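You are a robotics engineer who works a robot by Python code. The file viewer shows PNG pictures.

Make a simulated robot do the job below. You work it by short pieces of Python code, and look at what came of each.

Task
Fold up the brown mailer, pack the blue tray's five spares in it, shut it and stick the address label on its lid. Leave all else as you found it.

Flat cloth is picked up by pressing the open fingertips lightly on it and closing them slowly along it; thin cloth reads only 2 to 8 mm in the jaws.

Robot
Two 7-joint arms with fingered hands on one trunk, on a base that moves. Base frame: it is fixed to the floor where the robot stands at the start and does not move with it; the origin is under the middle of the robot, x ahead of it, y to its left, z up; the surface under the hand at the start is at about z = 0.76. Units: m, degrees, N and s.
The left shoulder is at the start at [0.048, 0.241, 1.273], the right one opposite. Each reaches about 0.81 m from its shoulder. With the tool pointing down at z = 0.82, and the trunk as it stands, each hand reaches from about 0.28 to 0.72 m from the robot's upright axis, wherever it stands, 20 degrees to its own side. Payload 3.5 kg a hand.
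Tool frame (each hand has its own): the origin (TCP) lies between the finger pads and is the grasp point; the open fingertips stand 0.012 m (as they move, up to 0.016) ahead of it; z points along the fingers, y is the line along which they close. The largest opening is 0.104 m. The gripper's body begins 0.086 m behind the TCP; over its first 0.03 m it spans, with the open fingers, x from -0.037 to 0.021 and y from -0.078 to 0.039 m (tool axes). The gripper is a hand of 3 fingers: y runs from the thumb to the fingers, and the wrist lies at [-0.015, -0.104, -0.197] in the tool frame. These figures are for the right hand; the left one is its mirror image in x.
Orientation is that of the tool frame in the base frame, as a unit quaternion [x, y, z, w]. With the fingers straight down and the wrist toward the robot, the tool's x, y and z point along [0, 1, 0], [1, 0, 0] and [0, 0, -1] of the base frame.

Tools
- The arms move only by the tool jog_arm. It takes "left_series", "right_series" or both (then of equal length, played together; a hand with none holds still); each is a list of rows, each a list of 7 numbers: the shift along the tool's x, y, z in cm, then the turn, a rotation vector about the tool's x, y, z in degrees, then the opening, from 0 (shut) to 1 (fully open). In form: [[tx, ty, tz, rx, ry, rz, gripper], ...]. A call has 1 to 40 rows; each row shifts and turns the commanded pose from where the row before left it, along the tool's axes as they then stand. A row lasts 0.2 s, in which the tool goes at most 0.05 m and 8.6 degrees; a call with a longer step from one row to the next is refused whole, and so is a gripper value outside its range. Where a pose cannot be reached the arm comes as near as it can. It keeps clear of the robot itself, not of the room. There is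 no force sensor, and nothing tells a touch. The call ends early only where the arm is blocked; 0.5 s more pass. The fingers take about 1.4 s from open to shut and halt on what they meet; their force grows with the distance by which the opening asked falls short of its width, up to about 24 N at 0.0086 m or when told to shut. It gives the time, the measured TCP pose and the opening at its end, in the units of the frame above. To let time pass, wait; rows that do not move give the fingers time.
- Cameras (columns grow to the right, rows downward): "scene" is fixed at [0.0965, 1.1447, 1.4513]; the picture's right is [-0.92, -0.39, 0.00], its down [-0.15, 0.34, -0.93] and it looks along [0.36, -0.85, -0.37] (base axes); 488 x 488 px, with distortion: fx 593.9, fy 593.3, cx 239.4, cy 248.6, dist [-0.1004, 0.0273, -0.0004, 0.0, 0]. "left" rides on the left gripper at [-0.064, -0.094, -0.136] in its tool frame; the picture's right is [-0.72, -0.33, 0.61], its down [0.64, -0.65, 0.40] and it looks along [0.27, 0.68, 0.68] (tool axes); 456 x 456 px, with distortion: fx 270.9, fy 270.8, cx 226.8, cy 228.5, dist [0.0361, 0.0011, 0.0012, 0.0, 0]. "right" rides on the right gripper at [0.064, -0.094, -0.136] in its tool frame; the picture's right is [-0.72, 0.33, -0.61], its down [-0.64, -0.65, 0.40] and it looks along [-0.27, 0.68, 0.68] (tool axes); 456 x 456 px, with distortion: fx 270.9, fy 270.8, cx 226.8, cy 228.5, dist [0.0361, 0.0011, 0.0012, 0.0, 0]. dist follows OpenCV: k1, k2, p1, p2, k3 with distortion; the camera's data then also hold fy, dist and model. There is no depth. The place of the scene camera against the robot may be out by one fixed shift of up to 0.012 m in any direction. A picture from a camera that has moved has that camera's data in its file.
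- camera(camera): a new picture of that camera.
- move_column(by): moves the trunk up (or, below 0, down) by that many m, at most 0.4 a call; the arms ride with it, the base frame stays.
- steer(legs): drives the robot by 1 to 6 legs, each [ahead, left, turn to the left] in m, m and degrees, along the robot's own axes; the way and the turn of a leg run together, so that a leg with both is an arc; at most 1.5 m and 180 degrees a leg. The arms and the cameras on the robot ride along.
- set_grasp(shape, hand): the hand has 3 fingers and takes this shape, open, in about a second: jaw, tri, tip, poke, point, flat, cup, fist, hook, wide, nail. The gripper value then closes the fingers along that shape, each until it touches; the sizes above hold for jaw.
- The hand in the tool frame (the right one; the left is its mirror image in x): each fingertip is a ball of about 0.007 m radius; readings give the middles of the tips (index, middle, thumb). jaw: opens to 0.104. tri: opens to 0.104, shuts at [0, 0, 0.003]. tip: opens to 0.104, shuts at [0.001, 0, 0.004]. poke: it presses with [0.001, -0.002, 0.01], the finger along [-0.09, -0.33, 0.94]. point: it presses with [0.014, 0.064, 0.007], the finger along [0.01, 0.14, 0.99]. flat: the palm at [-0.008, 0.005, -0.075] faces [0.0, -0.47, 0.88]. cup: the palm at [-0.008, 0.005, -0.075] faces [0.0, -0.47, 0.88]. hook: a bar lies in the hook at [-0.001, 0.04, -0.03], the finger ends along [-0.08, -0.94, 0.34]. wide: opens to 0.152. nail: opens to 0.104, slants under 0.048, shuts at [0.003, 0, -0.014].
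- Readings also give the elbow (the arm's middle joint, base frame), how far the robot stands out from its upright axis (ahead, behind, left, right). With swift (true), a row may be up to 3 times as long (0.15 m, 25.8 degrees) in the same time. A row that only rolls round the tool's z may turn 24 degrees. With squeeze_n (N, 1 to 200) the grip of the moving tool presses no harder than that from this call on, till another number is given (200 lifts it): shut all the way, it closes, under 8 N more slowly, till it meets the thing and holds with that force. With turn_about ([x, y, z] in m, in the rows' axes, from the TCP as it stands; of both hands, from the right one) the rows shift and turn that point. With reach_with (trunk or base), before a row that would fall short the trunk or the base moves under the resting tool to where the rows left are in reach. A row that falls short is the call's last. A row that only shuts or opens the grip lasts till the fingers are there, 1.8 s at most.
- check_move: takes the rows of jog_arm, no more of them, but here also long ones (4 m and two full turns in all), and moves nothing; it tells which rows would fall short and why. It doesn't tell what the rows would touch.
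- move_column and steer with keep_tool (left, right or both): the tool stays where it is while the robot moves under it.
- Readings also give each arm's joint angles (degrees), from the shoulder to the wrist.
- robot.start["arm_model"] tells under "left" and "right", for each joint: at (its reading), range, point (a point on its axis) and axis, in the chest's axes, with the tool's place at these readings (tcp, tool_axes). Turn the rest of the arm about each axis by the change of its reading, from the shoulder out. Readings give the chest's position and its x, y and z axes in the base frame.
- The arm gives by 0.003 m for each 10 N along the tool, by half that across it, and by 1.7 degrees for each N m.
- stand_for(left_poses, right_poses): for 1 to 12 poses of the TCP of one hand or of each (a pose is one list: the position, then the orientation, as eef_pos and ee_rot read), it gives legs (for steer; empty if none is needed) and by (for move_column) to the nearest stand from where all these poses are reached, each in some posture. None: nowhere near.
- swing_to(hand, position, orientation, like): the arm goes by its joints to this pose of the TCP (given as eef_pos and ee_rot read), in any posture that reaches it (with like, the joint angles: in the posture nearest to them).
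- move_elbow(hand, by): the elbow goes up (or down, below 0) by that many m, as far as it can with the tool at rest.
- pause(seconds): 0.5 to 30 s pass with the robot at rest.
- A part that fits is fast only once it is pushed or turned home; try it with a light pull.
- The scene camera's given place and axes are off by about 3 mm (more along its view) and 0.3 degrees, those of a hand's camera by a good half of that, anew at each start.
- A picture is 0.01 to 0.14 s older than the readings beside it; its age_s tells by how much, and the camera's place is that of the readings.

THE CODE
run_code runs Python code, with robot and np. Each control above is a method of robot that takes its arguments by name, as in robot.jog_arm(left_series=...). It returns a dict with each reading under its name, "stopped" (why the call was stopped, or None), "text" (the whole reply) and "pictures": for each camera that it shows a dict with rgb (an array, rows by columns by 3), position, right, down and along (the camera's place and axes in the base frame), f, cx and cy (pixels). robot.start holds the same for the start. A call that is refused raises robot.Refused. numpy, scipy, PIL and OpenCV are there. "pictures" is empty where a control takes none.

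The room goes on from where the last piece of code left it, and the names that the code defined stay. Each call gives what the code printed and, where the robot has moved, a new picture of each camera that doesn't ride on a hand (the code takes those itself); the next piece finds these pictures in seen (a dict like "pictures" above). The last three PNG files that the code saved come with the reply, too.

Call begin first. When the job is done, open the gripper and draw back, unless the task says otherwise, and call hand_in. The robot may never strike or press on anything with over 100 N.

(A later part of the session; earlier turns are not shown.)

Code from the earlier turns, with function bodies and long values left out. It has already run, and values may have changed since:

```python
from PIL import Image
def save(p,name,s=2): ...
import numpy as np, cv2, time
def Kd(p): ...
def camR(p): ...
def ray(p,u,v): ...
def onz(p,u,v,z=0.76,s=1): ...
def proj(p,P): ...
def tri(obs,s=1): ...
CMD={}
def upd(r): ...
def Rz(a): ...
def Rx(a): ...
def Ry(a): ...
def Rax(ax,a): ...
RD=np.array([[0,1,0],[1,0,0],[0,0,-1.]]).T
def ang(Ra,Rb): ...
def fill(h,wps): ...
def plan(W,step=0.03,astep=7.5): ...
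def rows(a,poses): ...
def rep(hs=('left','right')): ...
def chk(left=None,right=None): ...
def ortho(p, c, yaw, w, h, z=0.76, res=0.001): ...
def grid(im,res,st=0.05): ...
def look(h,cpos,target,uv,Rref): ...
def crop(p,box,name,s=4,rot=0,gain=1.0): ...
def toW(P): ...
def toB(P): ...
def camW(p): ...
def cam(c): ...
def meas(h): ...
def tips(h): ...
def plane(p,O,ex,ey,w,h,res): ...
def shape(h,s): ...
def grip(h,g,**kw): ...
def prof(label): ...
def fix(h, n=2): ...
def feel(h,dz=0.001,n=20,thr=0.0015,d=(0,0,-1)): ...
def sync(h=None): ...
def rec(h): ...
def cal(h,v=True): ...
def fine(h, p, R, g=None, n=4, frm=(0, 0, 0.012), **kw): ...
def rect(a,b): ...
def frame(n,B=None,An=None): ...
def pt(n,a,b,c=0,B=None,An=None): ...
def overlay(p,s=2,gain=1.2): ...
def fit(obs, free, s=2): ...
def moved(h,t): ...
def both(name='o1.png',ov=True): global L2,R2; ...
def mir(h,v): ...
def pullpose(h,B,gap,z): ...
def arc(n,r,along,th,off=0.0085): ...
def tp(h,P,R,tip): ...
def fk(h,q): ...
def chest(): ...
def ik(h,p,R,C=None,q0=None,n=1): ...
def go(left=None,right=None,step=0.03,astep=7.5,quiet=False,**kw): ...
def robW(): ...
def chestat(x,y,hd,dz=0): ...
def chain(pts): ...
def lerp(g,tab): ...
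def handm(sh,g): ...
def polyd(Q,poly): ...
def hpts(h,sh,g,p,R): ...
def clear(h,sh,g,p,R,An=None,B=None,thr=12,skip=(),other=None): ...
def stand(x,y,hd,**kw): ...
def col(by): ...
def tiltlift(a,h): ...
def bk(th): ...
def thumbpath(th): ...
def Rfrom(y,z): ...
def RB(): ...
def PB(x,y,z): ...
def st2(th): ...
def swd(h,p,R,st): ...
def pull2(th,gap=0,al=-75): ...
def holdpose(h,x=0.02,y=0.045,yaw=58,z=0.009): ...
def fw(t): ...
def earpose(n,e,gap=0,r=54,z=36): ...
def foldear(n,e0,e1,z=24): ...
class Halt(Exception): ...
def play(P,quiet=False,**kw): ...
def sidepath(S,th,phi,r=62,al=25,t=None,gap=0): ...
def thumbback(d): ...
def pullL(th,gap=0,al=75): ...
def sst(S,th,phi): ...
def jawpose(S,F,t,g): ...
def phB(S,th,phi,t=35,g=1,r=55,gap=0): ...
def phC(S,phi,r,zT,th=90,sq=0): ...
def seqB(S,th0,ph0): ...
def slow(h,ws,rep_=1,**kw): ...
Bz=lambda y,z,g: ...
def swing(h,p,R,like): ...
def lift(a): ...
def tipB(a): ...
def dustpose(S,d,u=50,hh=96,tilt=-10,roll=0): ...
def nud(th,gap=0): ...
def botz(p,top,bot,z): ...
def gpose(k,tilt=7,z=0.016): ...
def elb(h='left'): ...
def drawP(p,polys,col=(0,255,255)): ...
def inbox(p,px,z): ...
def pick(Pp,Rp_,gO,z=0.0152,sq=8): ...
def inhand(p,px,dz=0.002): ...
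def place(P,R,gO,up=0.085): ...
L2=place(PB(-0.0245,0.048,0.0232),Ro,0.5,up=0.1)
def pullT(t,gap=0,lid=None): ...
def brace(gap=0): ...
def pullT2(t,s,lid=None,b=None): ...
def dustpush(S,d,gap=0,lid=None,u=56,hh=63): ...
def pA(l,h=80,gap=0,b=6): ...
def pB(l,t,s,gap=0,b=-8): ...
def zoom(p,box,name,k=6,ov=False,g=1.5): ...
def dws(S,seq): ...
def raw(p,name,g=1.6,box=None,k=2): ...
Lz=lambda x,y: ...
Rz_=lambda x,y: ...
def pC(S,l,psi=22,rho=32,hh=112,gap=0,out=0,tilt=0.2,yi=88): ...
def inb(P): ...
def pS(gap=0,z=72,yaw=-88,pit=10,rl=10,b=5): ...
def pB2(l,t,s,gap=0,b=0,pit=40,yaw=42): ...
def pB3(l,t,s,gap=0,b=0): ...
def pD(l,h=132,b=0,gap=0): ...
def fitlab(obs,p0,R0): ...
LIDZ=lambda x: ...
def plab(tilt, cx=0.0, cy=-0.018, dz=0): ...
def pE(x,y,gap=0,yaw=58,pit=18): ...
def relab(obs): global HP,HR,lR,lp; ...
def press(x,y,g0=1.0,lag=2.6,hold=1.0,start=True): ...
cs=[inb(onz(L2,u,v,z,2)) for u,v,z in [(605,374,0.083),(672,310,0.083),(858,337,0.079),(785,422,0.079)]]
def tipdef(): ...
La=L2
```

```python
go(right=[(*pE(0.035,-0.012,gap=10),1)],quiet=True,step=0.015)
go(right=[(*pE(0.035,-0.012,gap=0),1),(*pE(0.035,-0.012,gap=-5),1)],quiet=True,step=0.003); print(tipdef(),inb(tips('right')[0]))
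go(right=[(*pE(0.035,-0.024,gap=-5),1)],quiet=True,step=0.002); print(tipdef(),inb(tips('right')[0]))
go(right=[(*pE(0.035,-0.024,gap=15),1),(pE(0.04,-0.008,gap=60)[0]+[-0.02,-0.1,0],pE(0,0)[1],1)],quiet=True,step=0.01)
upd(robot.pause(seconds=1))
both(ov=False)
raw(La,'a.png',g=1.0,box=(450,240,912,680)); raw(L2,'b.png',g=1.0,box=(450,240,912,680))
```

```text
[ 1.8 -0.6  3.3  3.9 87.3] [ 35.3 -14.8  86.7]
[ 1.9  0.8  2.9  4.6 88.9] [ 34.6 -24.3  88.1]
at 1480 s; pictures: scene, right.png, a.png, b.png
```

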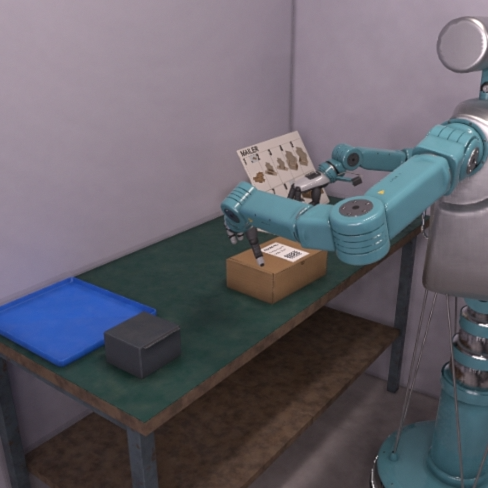

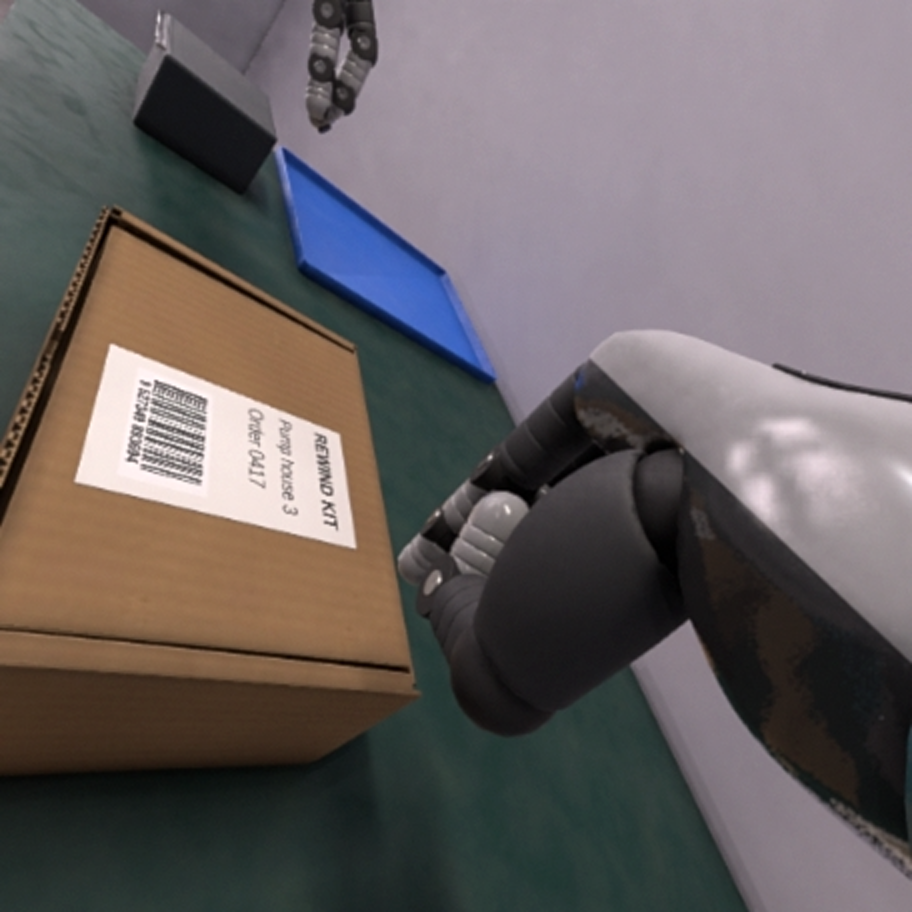

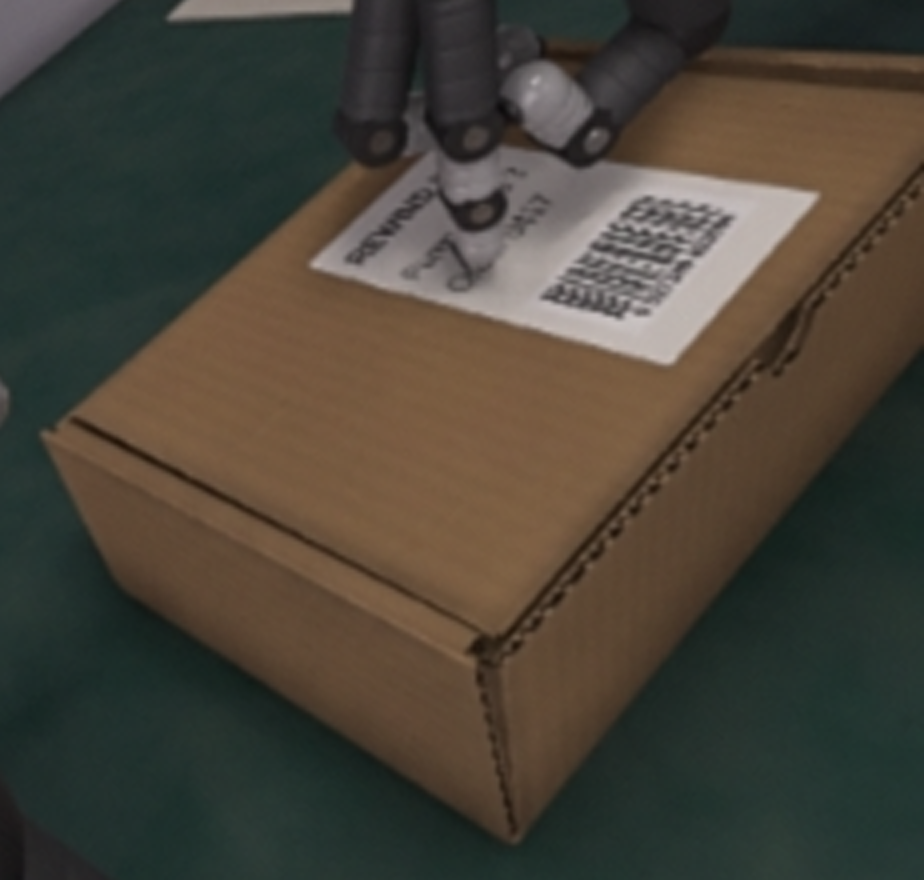

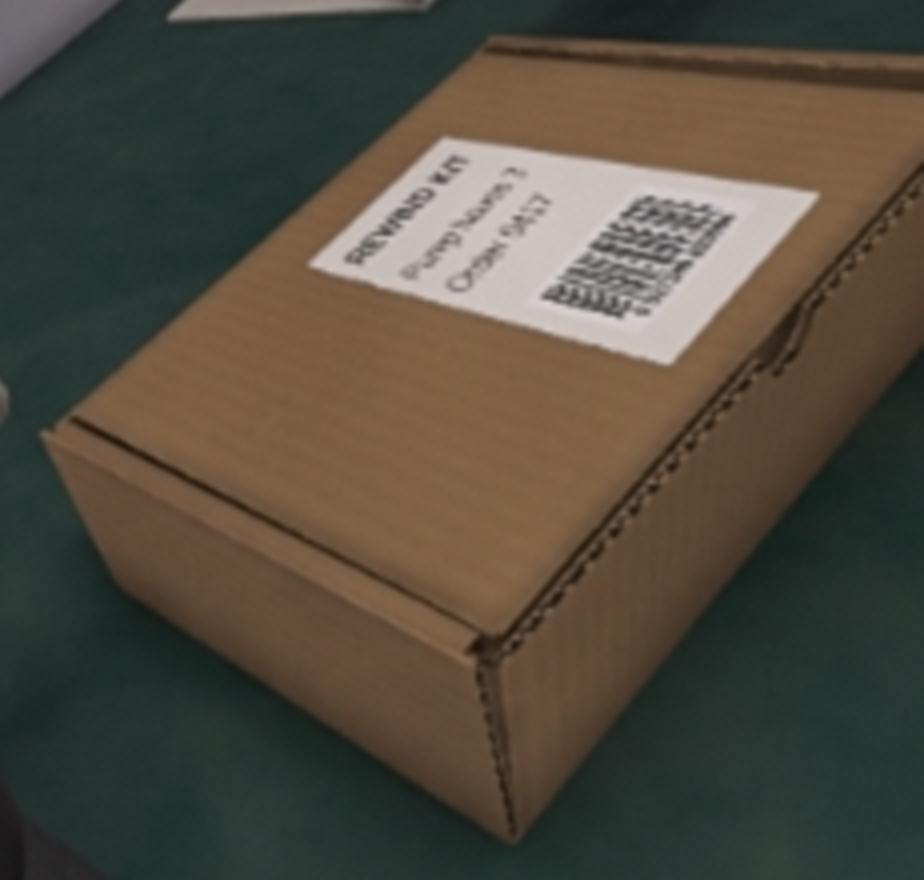

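```python
pr,Rr=CMD['right'][:2]; pl,Rl=CMD['left'][:2]
wr=[(pr+[-0.02,-0.12,0.06],Rz(25)@Ry(-25)@RD,1)]; wl=[(pl+[-0.02,0.0,0.04],Rz(-15)@Ry(-25)@RD,1)]
a=chk(left=wl); b=chk(right=wr)
if 'every row' in a['text'] and 'every row' in b['text']: go(left=wl,right=wr,step=0.02)
shape('right','jaw')
stand(-0.68,-0.14,0)
upd(robot.pause(seconds=10)); rep()
SC=cam('scene'); S0_=robot.start['pictures']['scene']
im=np.hstack([cv2.resize(np.asarray(p['rgb']).astype(np.uint8)[110:450,0:440],None,fx=1.8,fy=1.8,interpolation=cv2.INTER_CUBIC) for p in (S0_,SC)])
Image.fromarray(im).save('cmp.png'); both(ov=False)
```

```text
every row is in reach
left fingertips at the last pose, as now bent (base frame): [[0.603, -0.076, 0.993], [0.611, -0.061, 0.992], [0.51, -0.018, 0.945]]
every row is in reach
right fingertips at the last pose, as now bent (base frame): [[0.517, -0.482, 0.969], [0.494, -0.498, 1.012], [0.495, -0.483, 1.007]]
left t 1484.8 pos [-0.0488  0.2094  0.2109] err mm [ 1.2 -0.6  0.9] aerr 0.4 w 0.0975 q [-12.2, 126.3, -25.8, 131.8, 131.8, 34.6, -24.4]
right t 1484.8 pos [ 0.0166 -0.227   0.2112] err mm [-0.5 -0.1 -1.7] aerr 0.2 w 0.0001 q [48.2, 36.4, -51.0, 124.9, 18.3, -65.8, 42.9]
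stand (array([-0.629 , -0.1396]), 0.1999999999999993) stopped in leg 2: the robot was blocked (the scanner: something stands in the base's way); the commanded pose is now the measured one [('stopped in leg 2', "the robot was blocked (the scanner: something stands in the base's way); the commanded pose is now the measured one")]
left t 1502.1 pos [-0.179   0.2197  0.2103] err mm [0. 0. 0.] aerr 0.0 w 0.0975 q [-12.2, 126.3, -25.8, 131.8, 131.7, 34.6, -24.4]
right t 1502.1 pos [-0.1056 -0.2181  0.2121] err mm [0. 0. 0.] aerr 0.0 w 0.0965 q [48.3, 36.4, -50.9, 124.9, 18.5, -65.8, 42.8]
at 1503 s; pictures: scene, cmp.png, left.png, right.png
```

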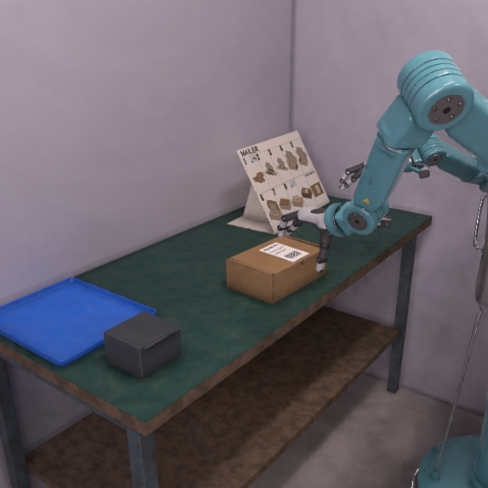

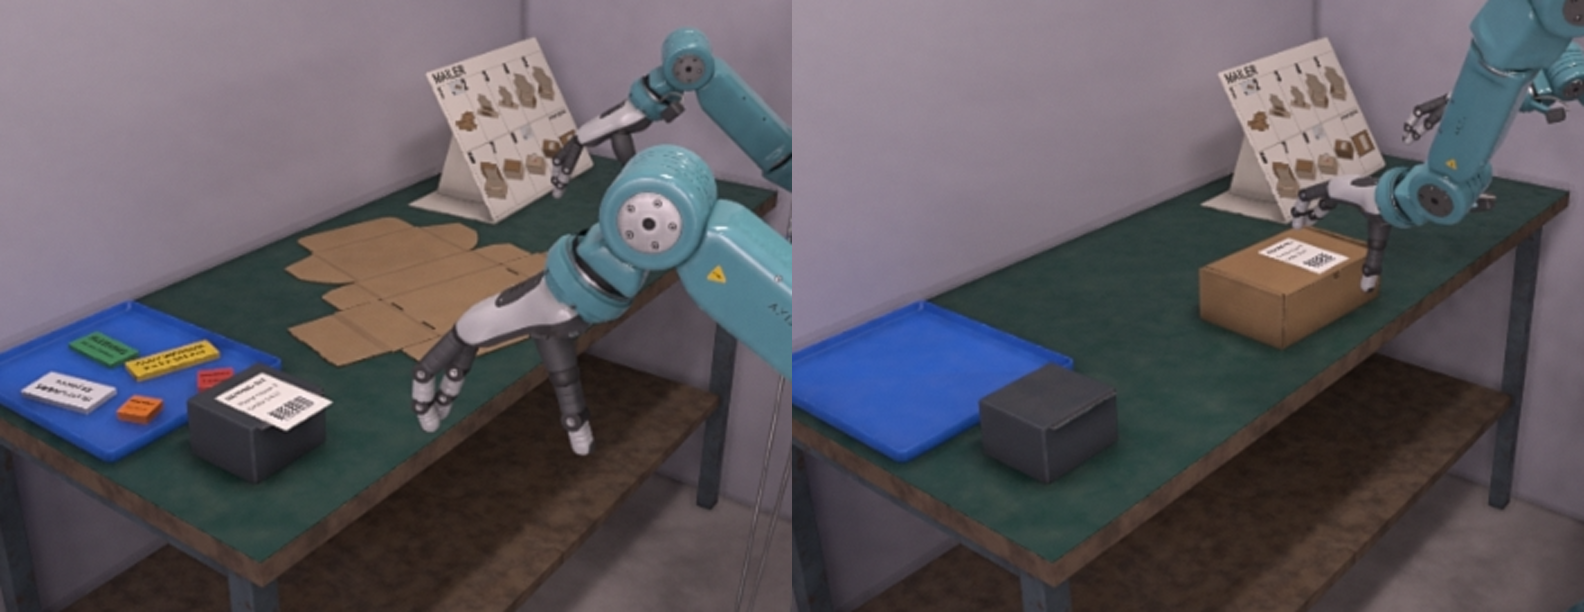

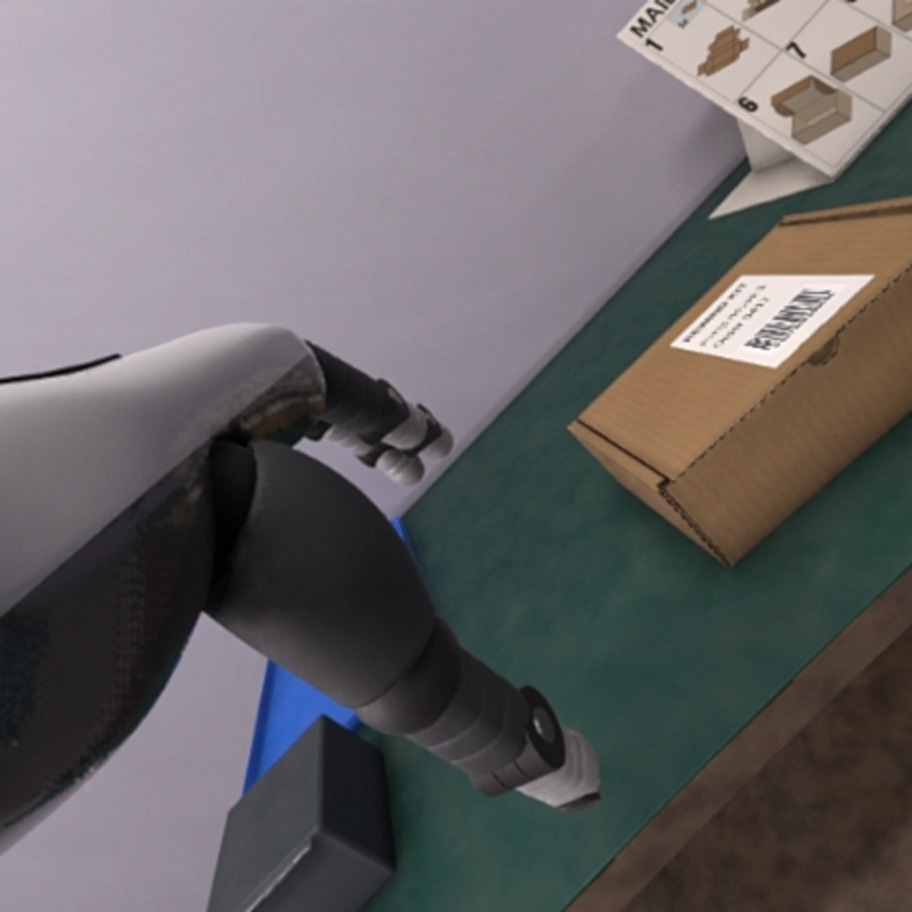

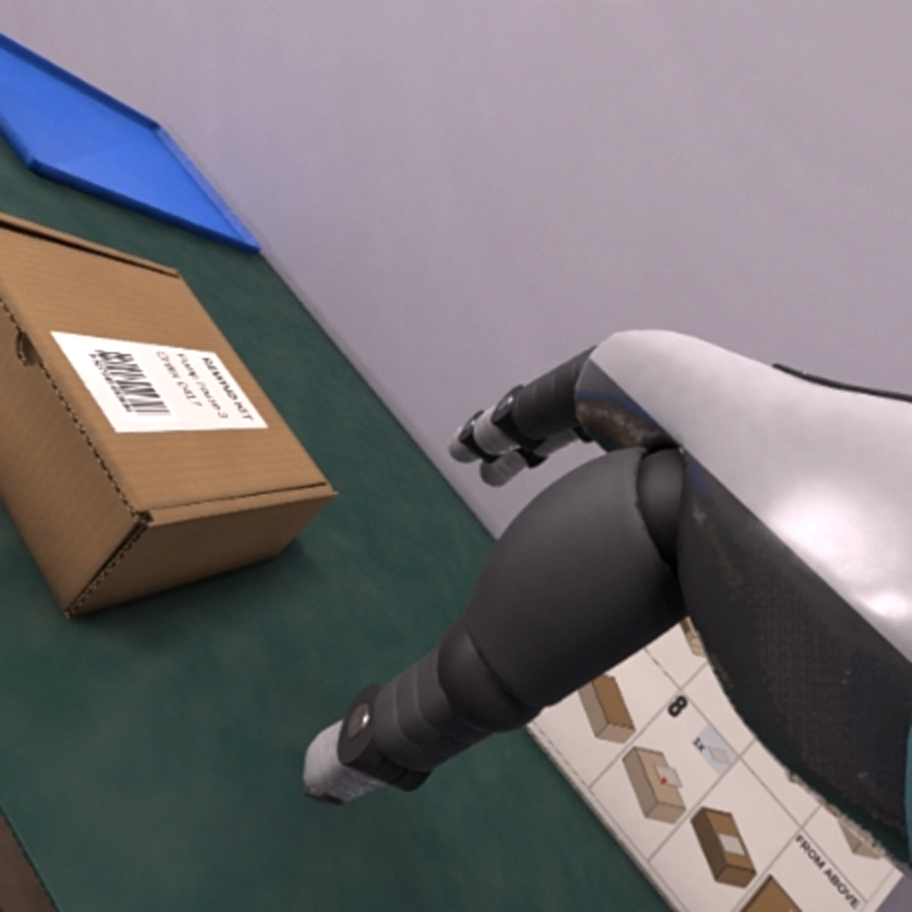

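```python
r=upd(robot.steer(legs=[[0.05,0,0]])); sync(); print(r['stopped'],robW()); upd(robot.pause(seconds=2)); rep()
both(ov=False)
```

```text
None (array([-0.5818, -0.1434]), 0.3000000000000007)
left t 1508.6 pos [-0.1287  0.2201  0.2111] err mm [-0.3 -0.1  0.3] aerr 0.0 w 0.0975 q [-12.2, 126.3, -25.8, 131.8, 131.7, 34.6, -24.4]
right t 1508.6 pos [-0.0572 -0.2155  0.2119] err mm [-0.3  0.   0.5] aerr 0.3 w 0.0965 q [48.3, 36.4, -50.9, 124.9, 18.5, -65.8, 42.8]
at 1509 s; pictures: scene, left.png, right.png
```

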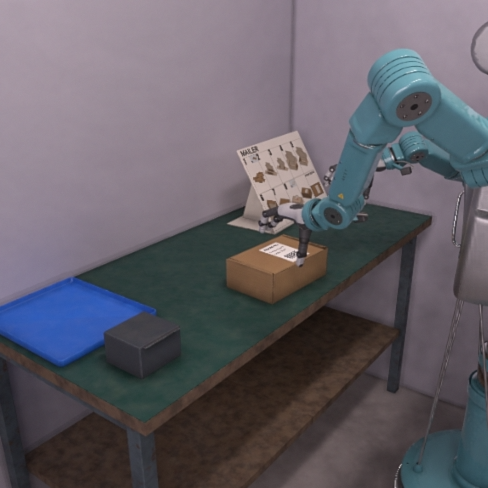

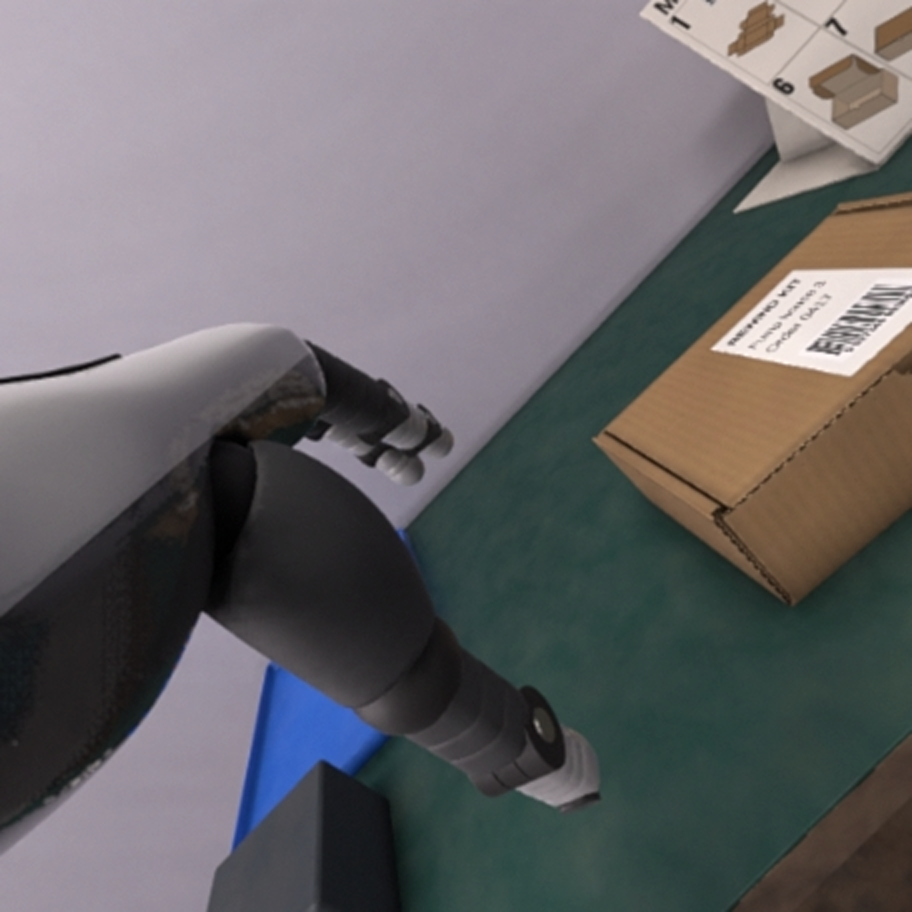

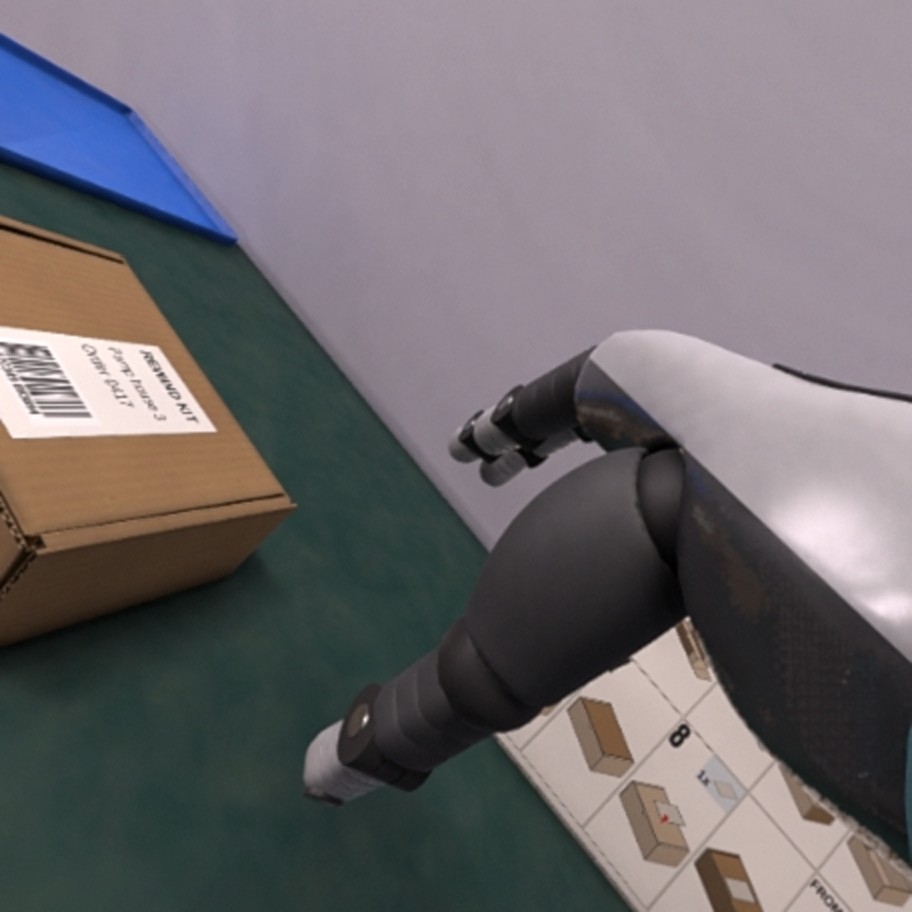

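Request:
hand_in()

```text
Handed in.
```

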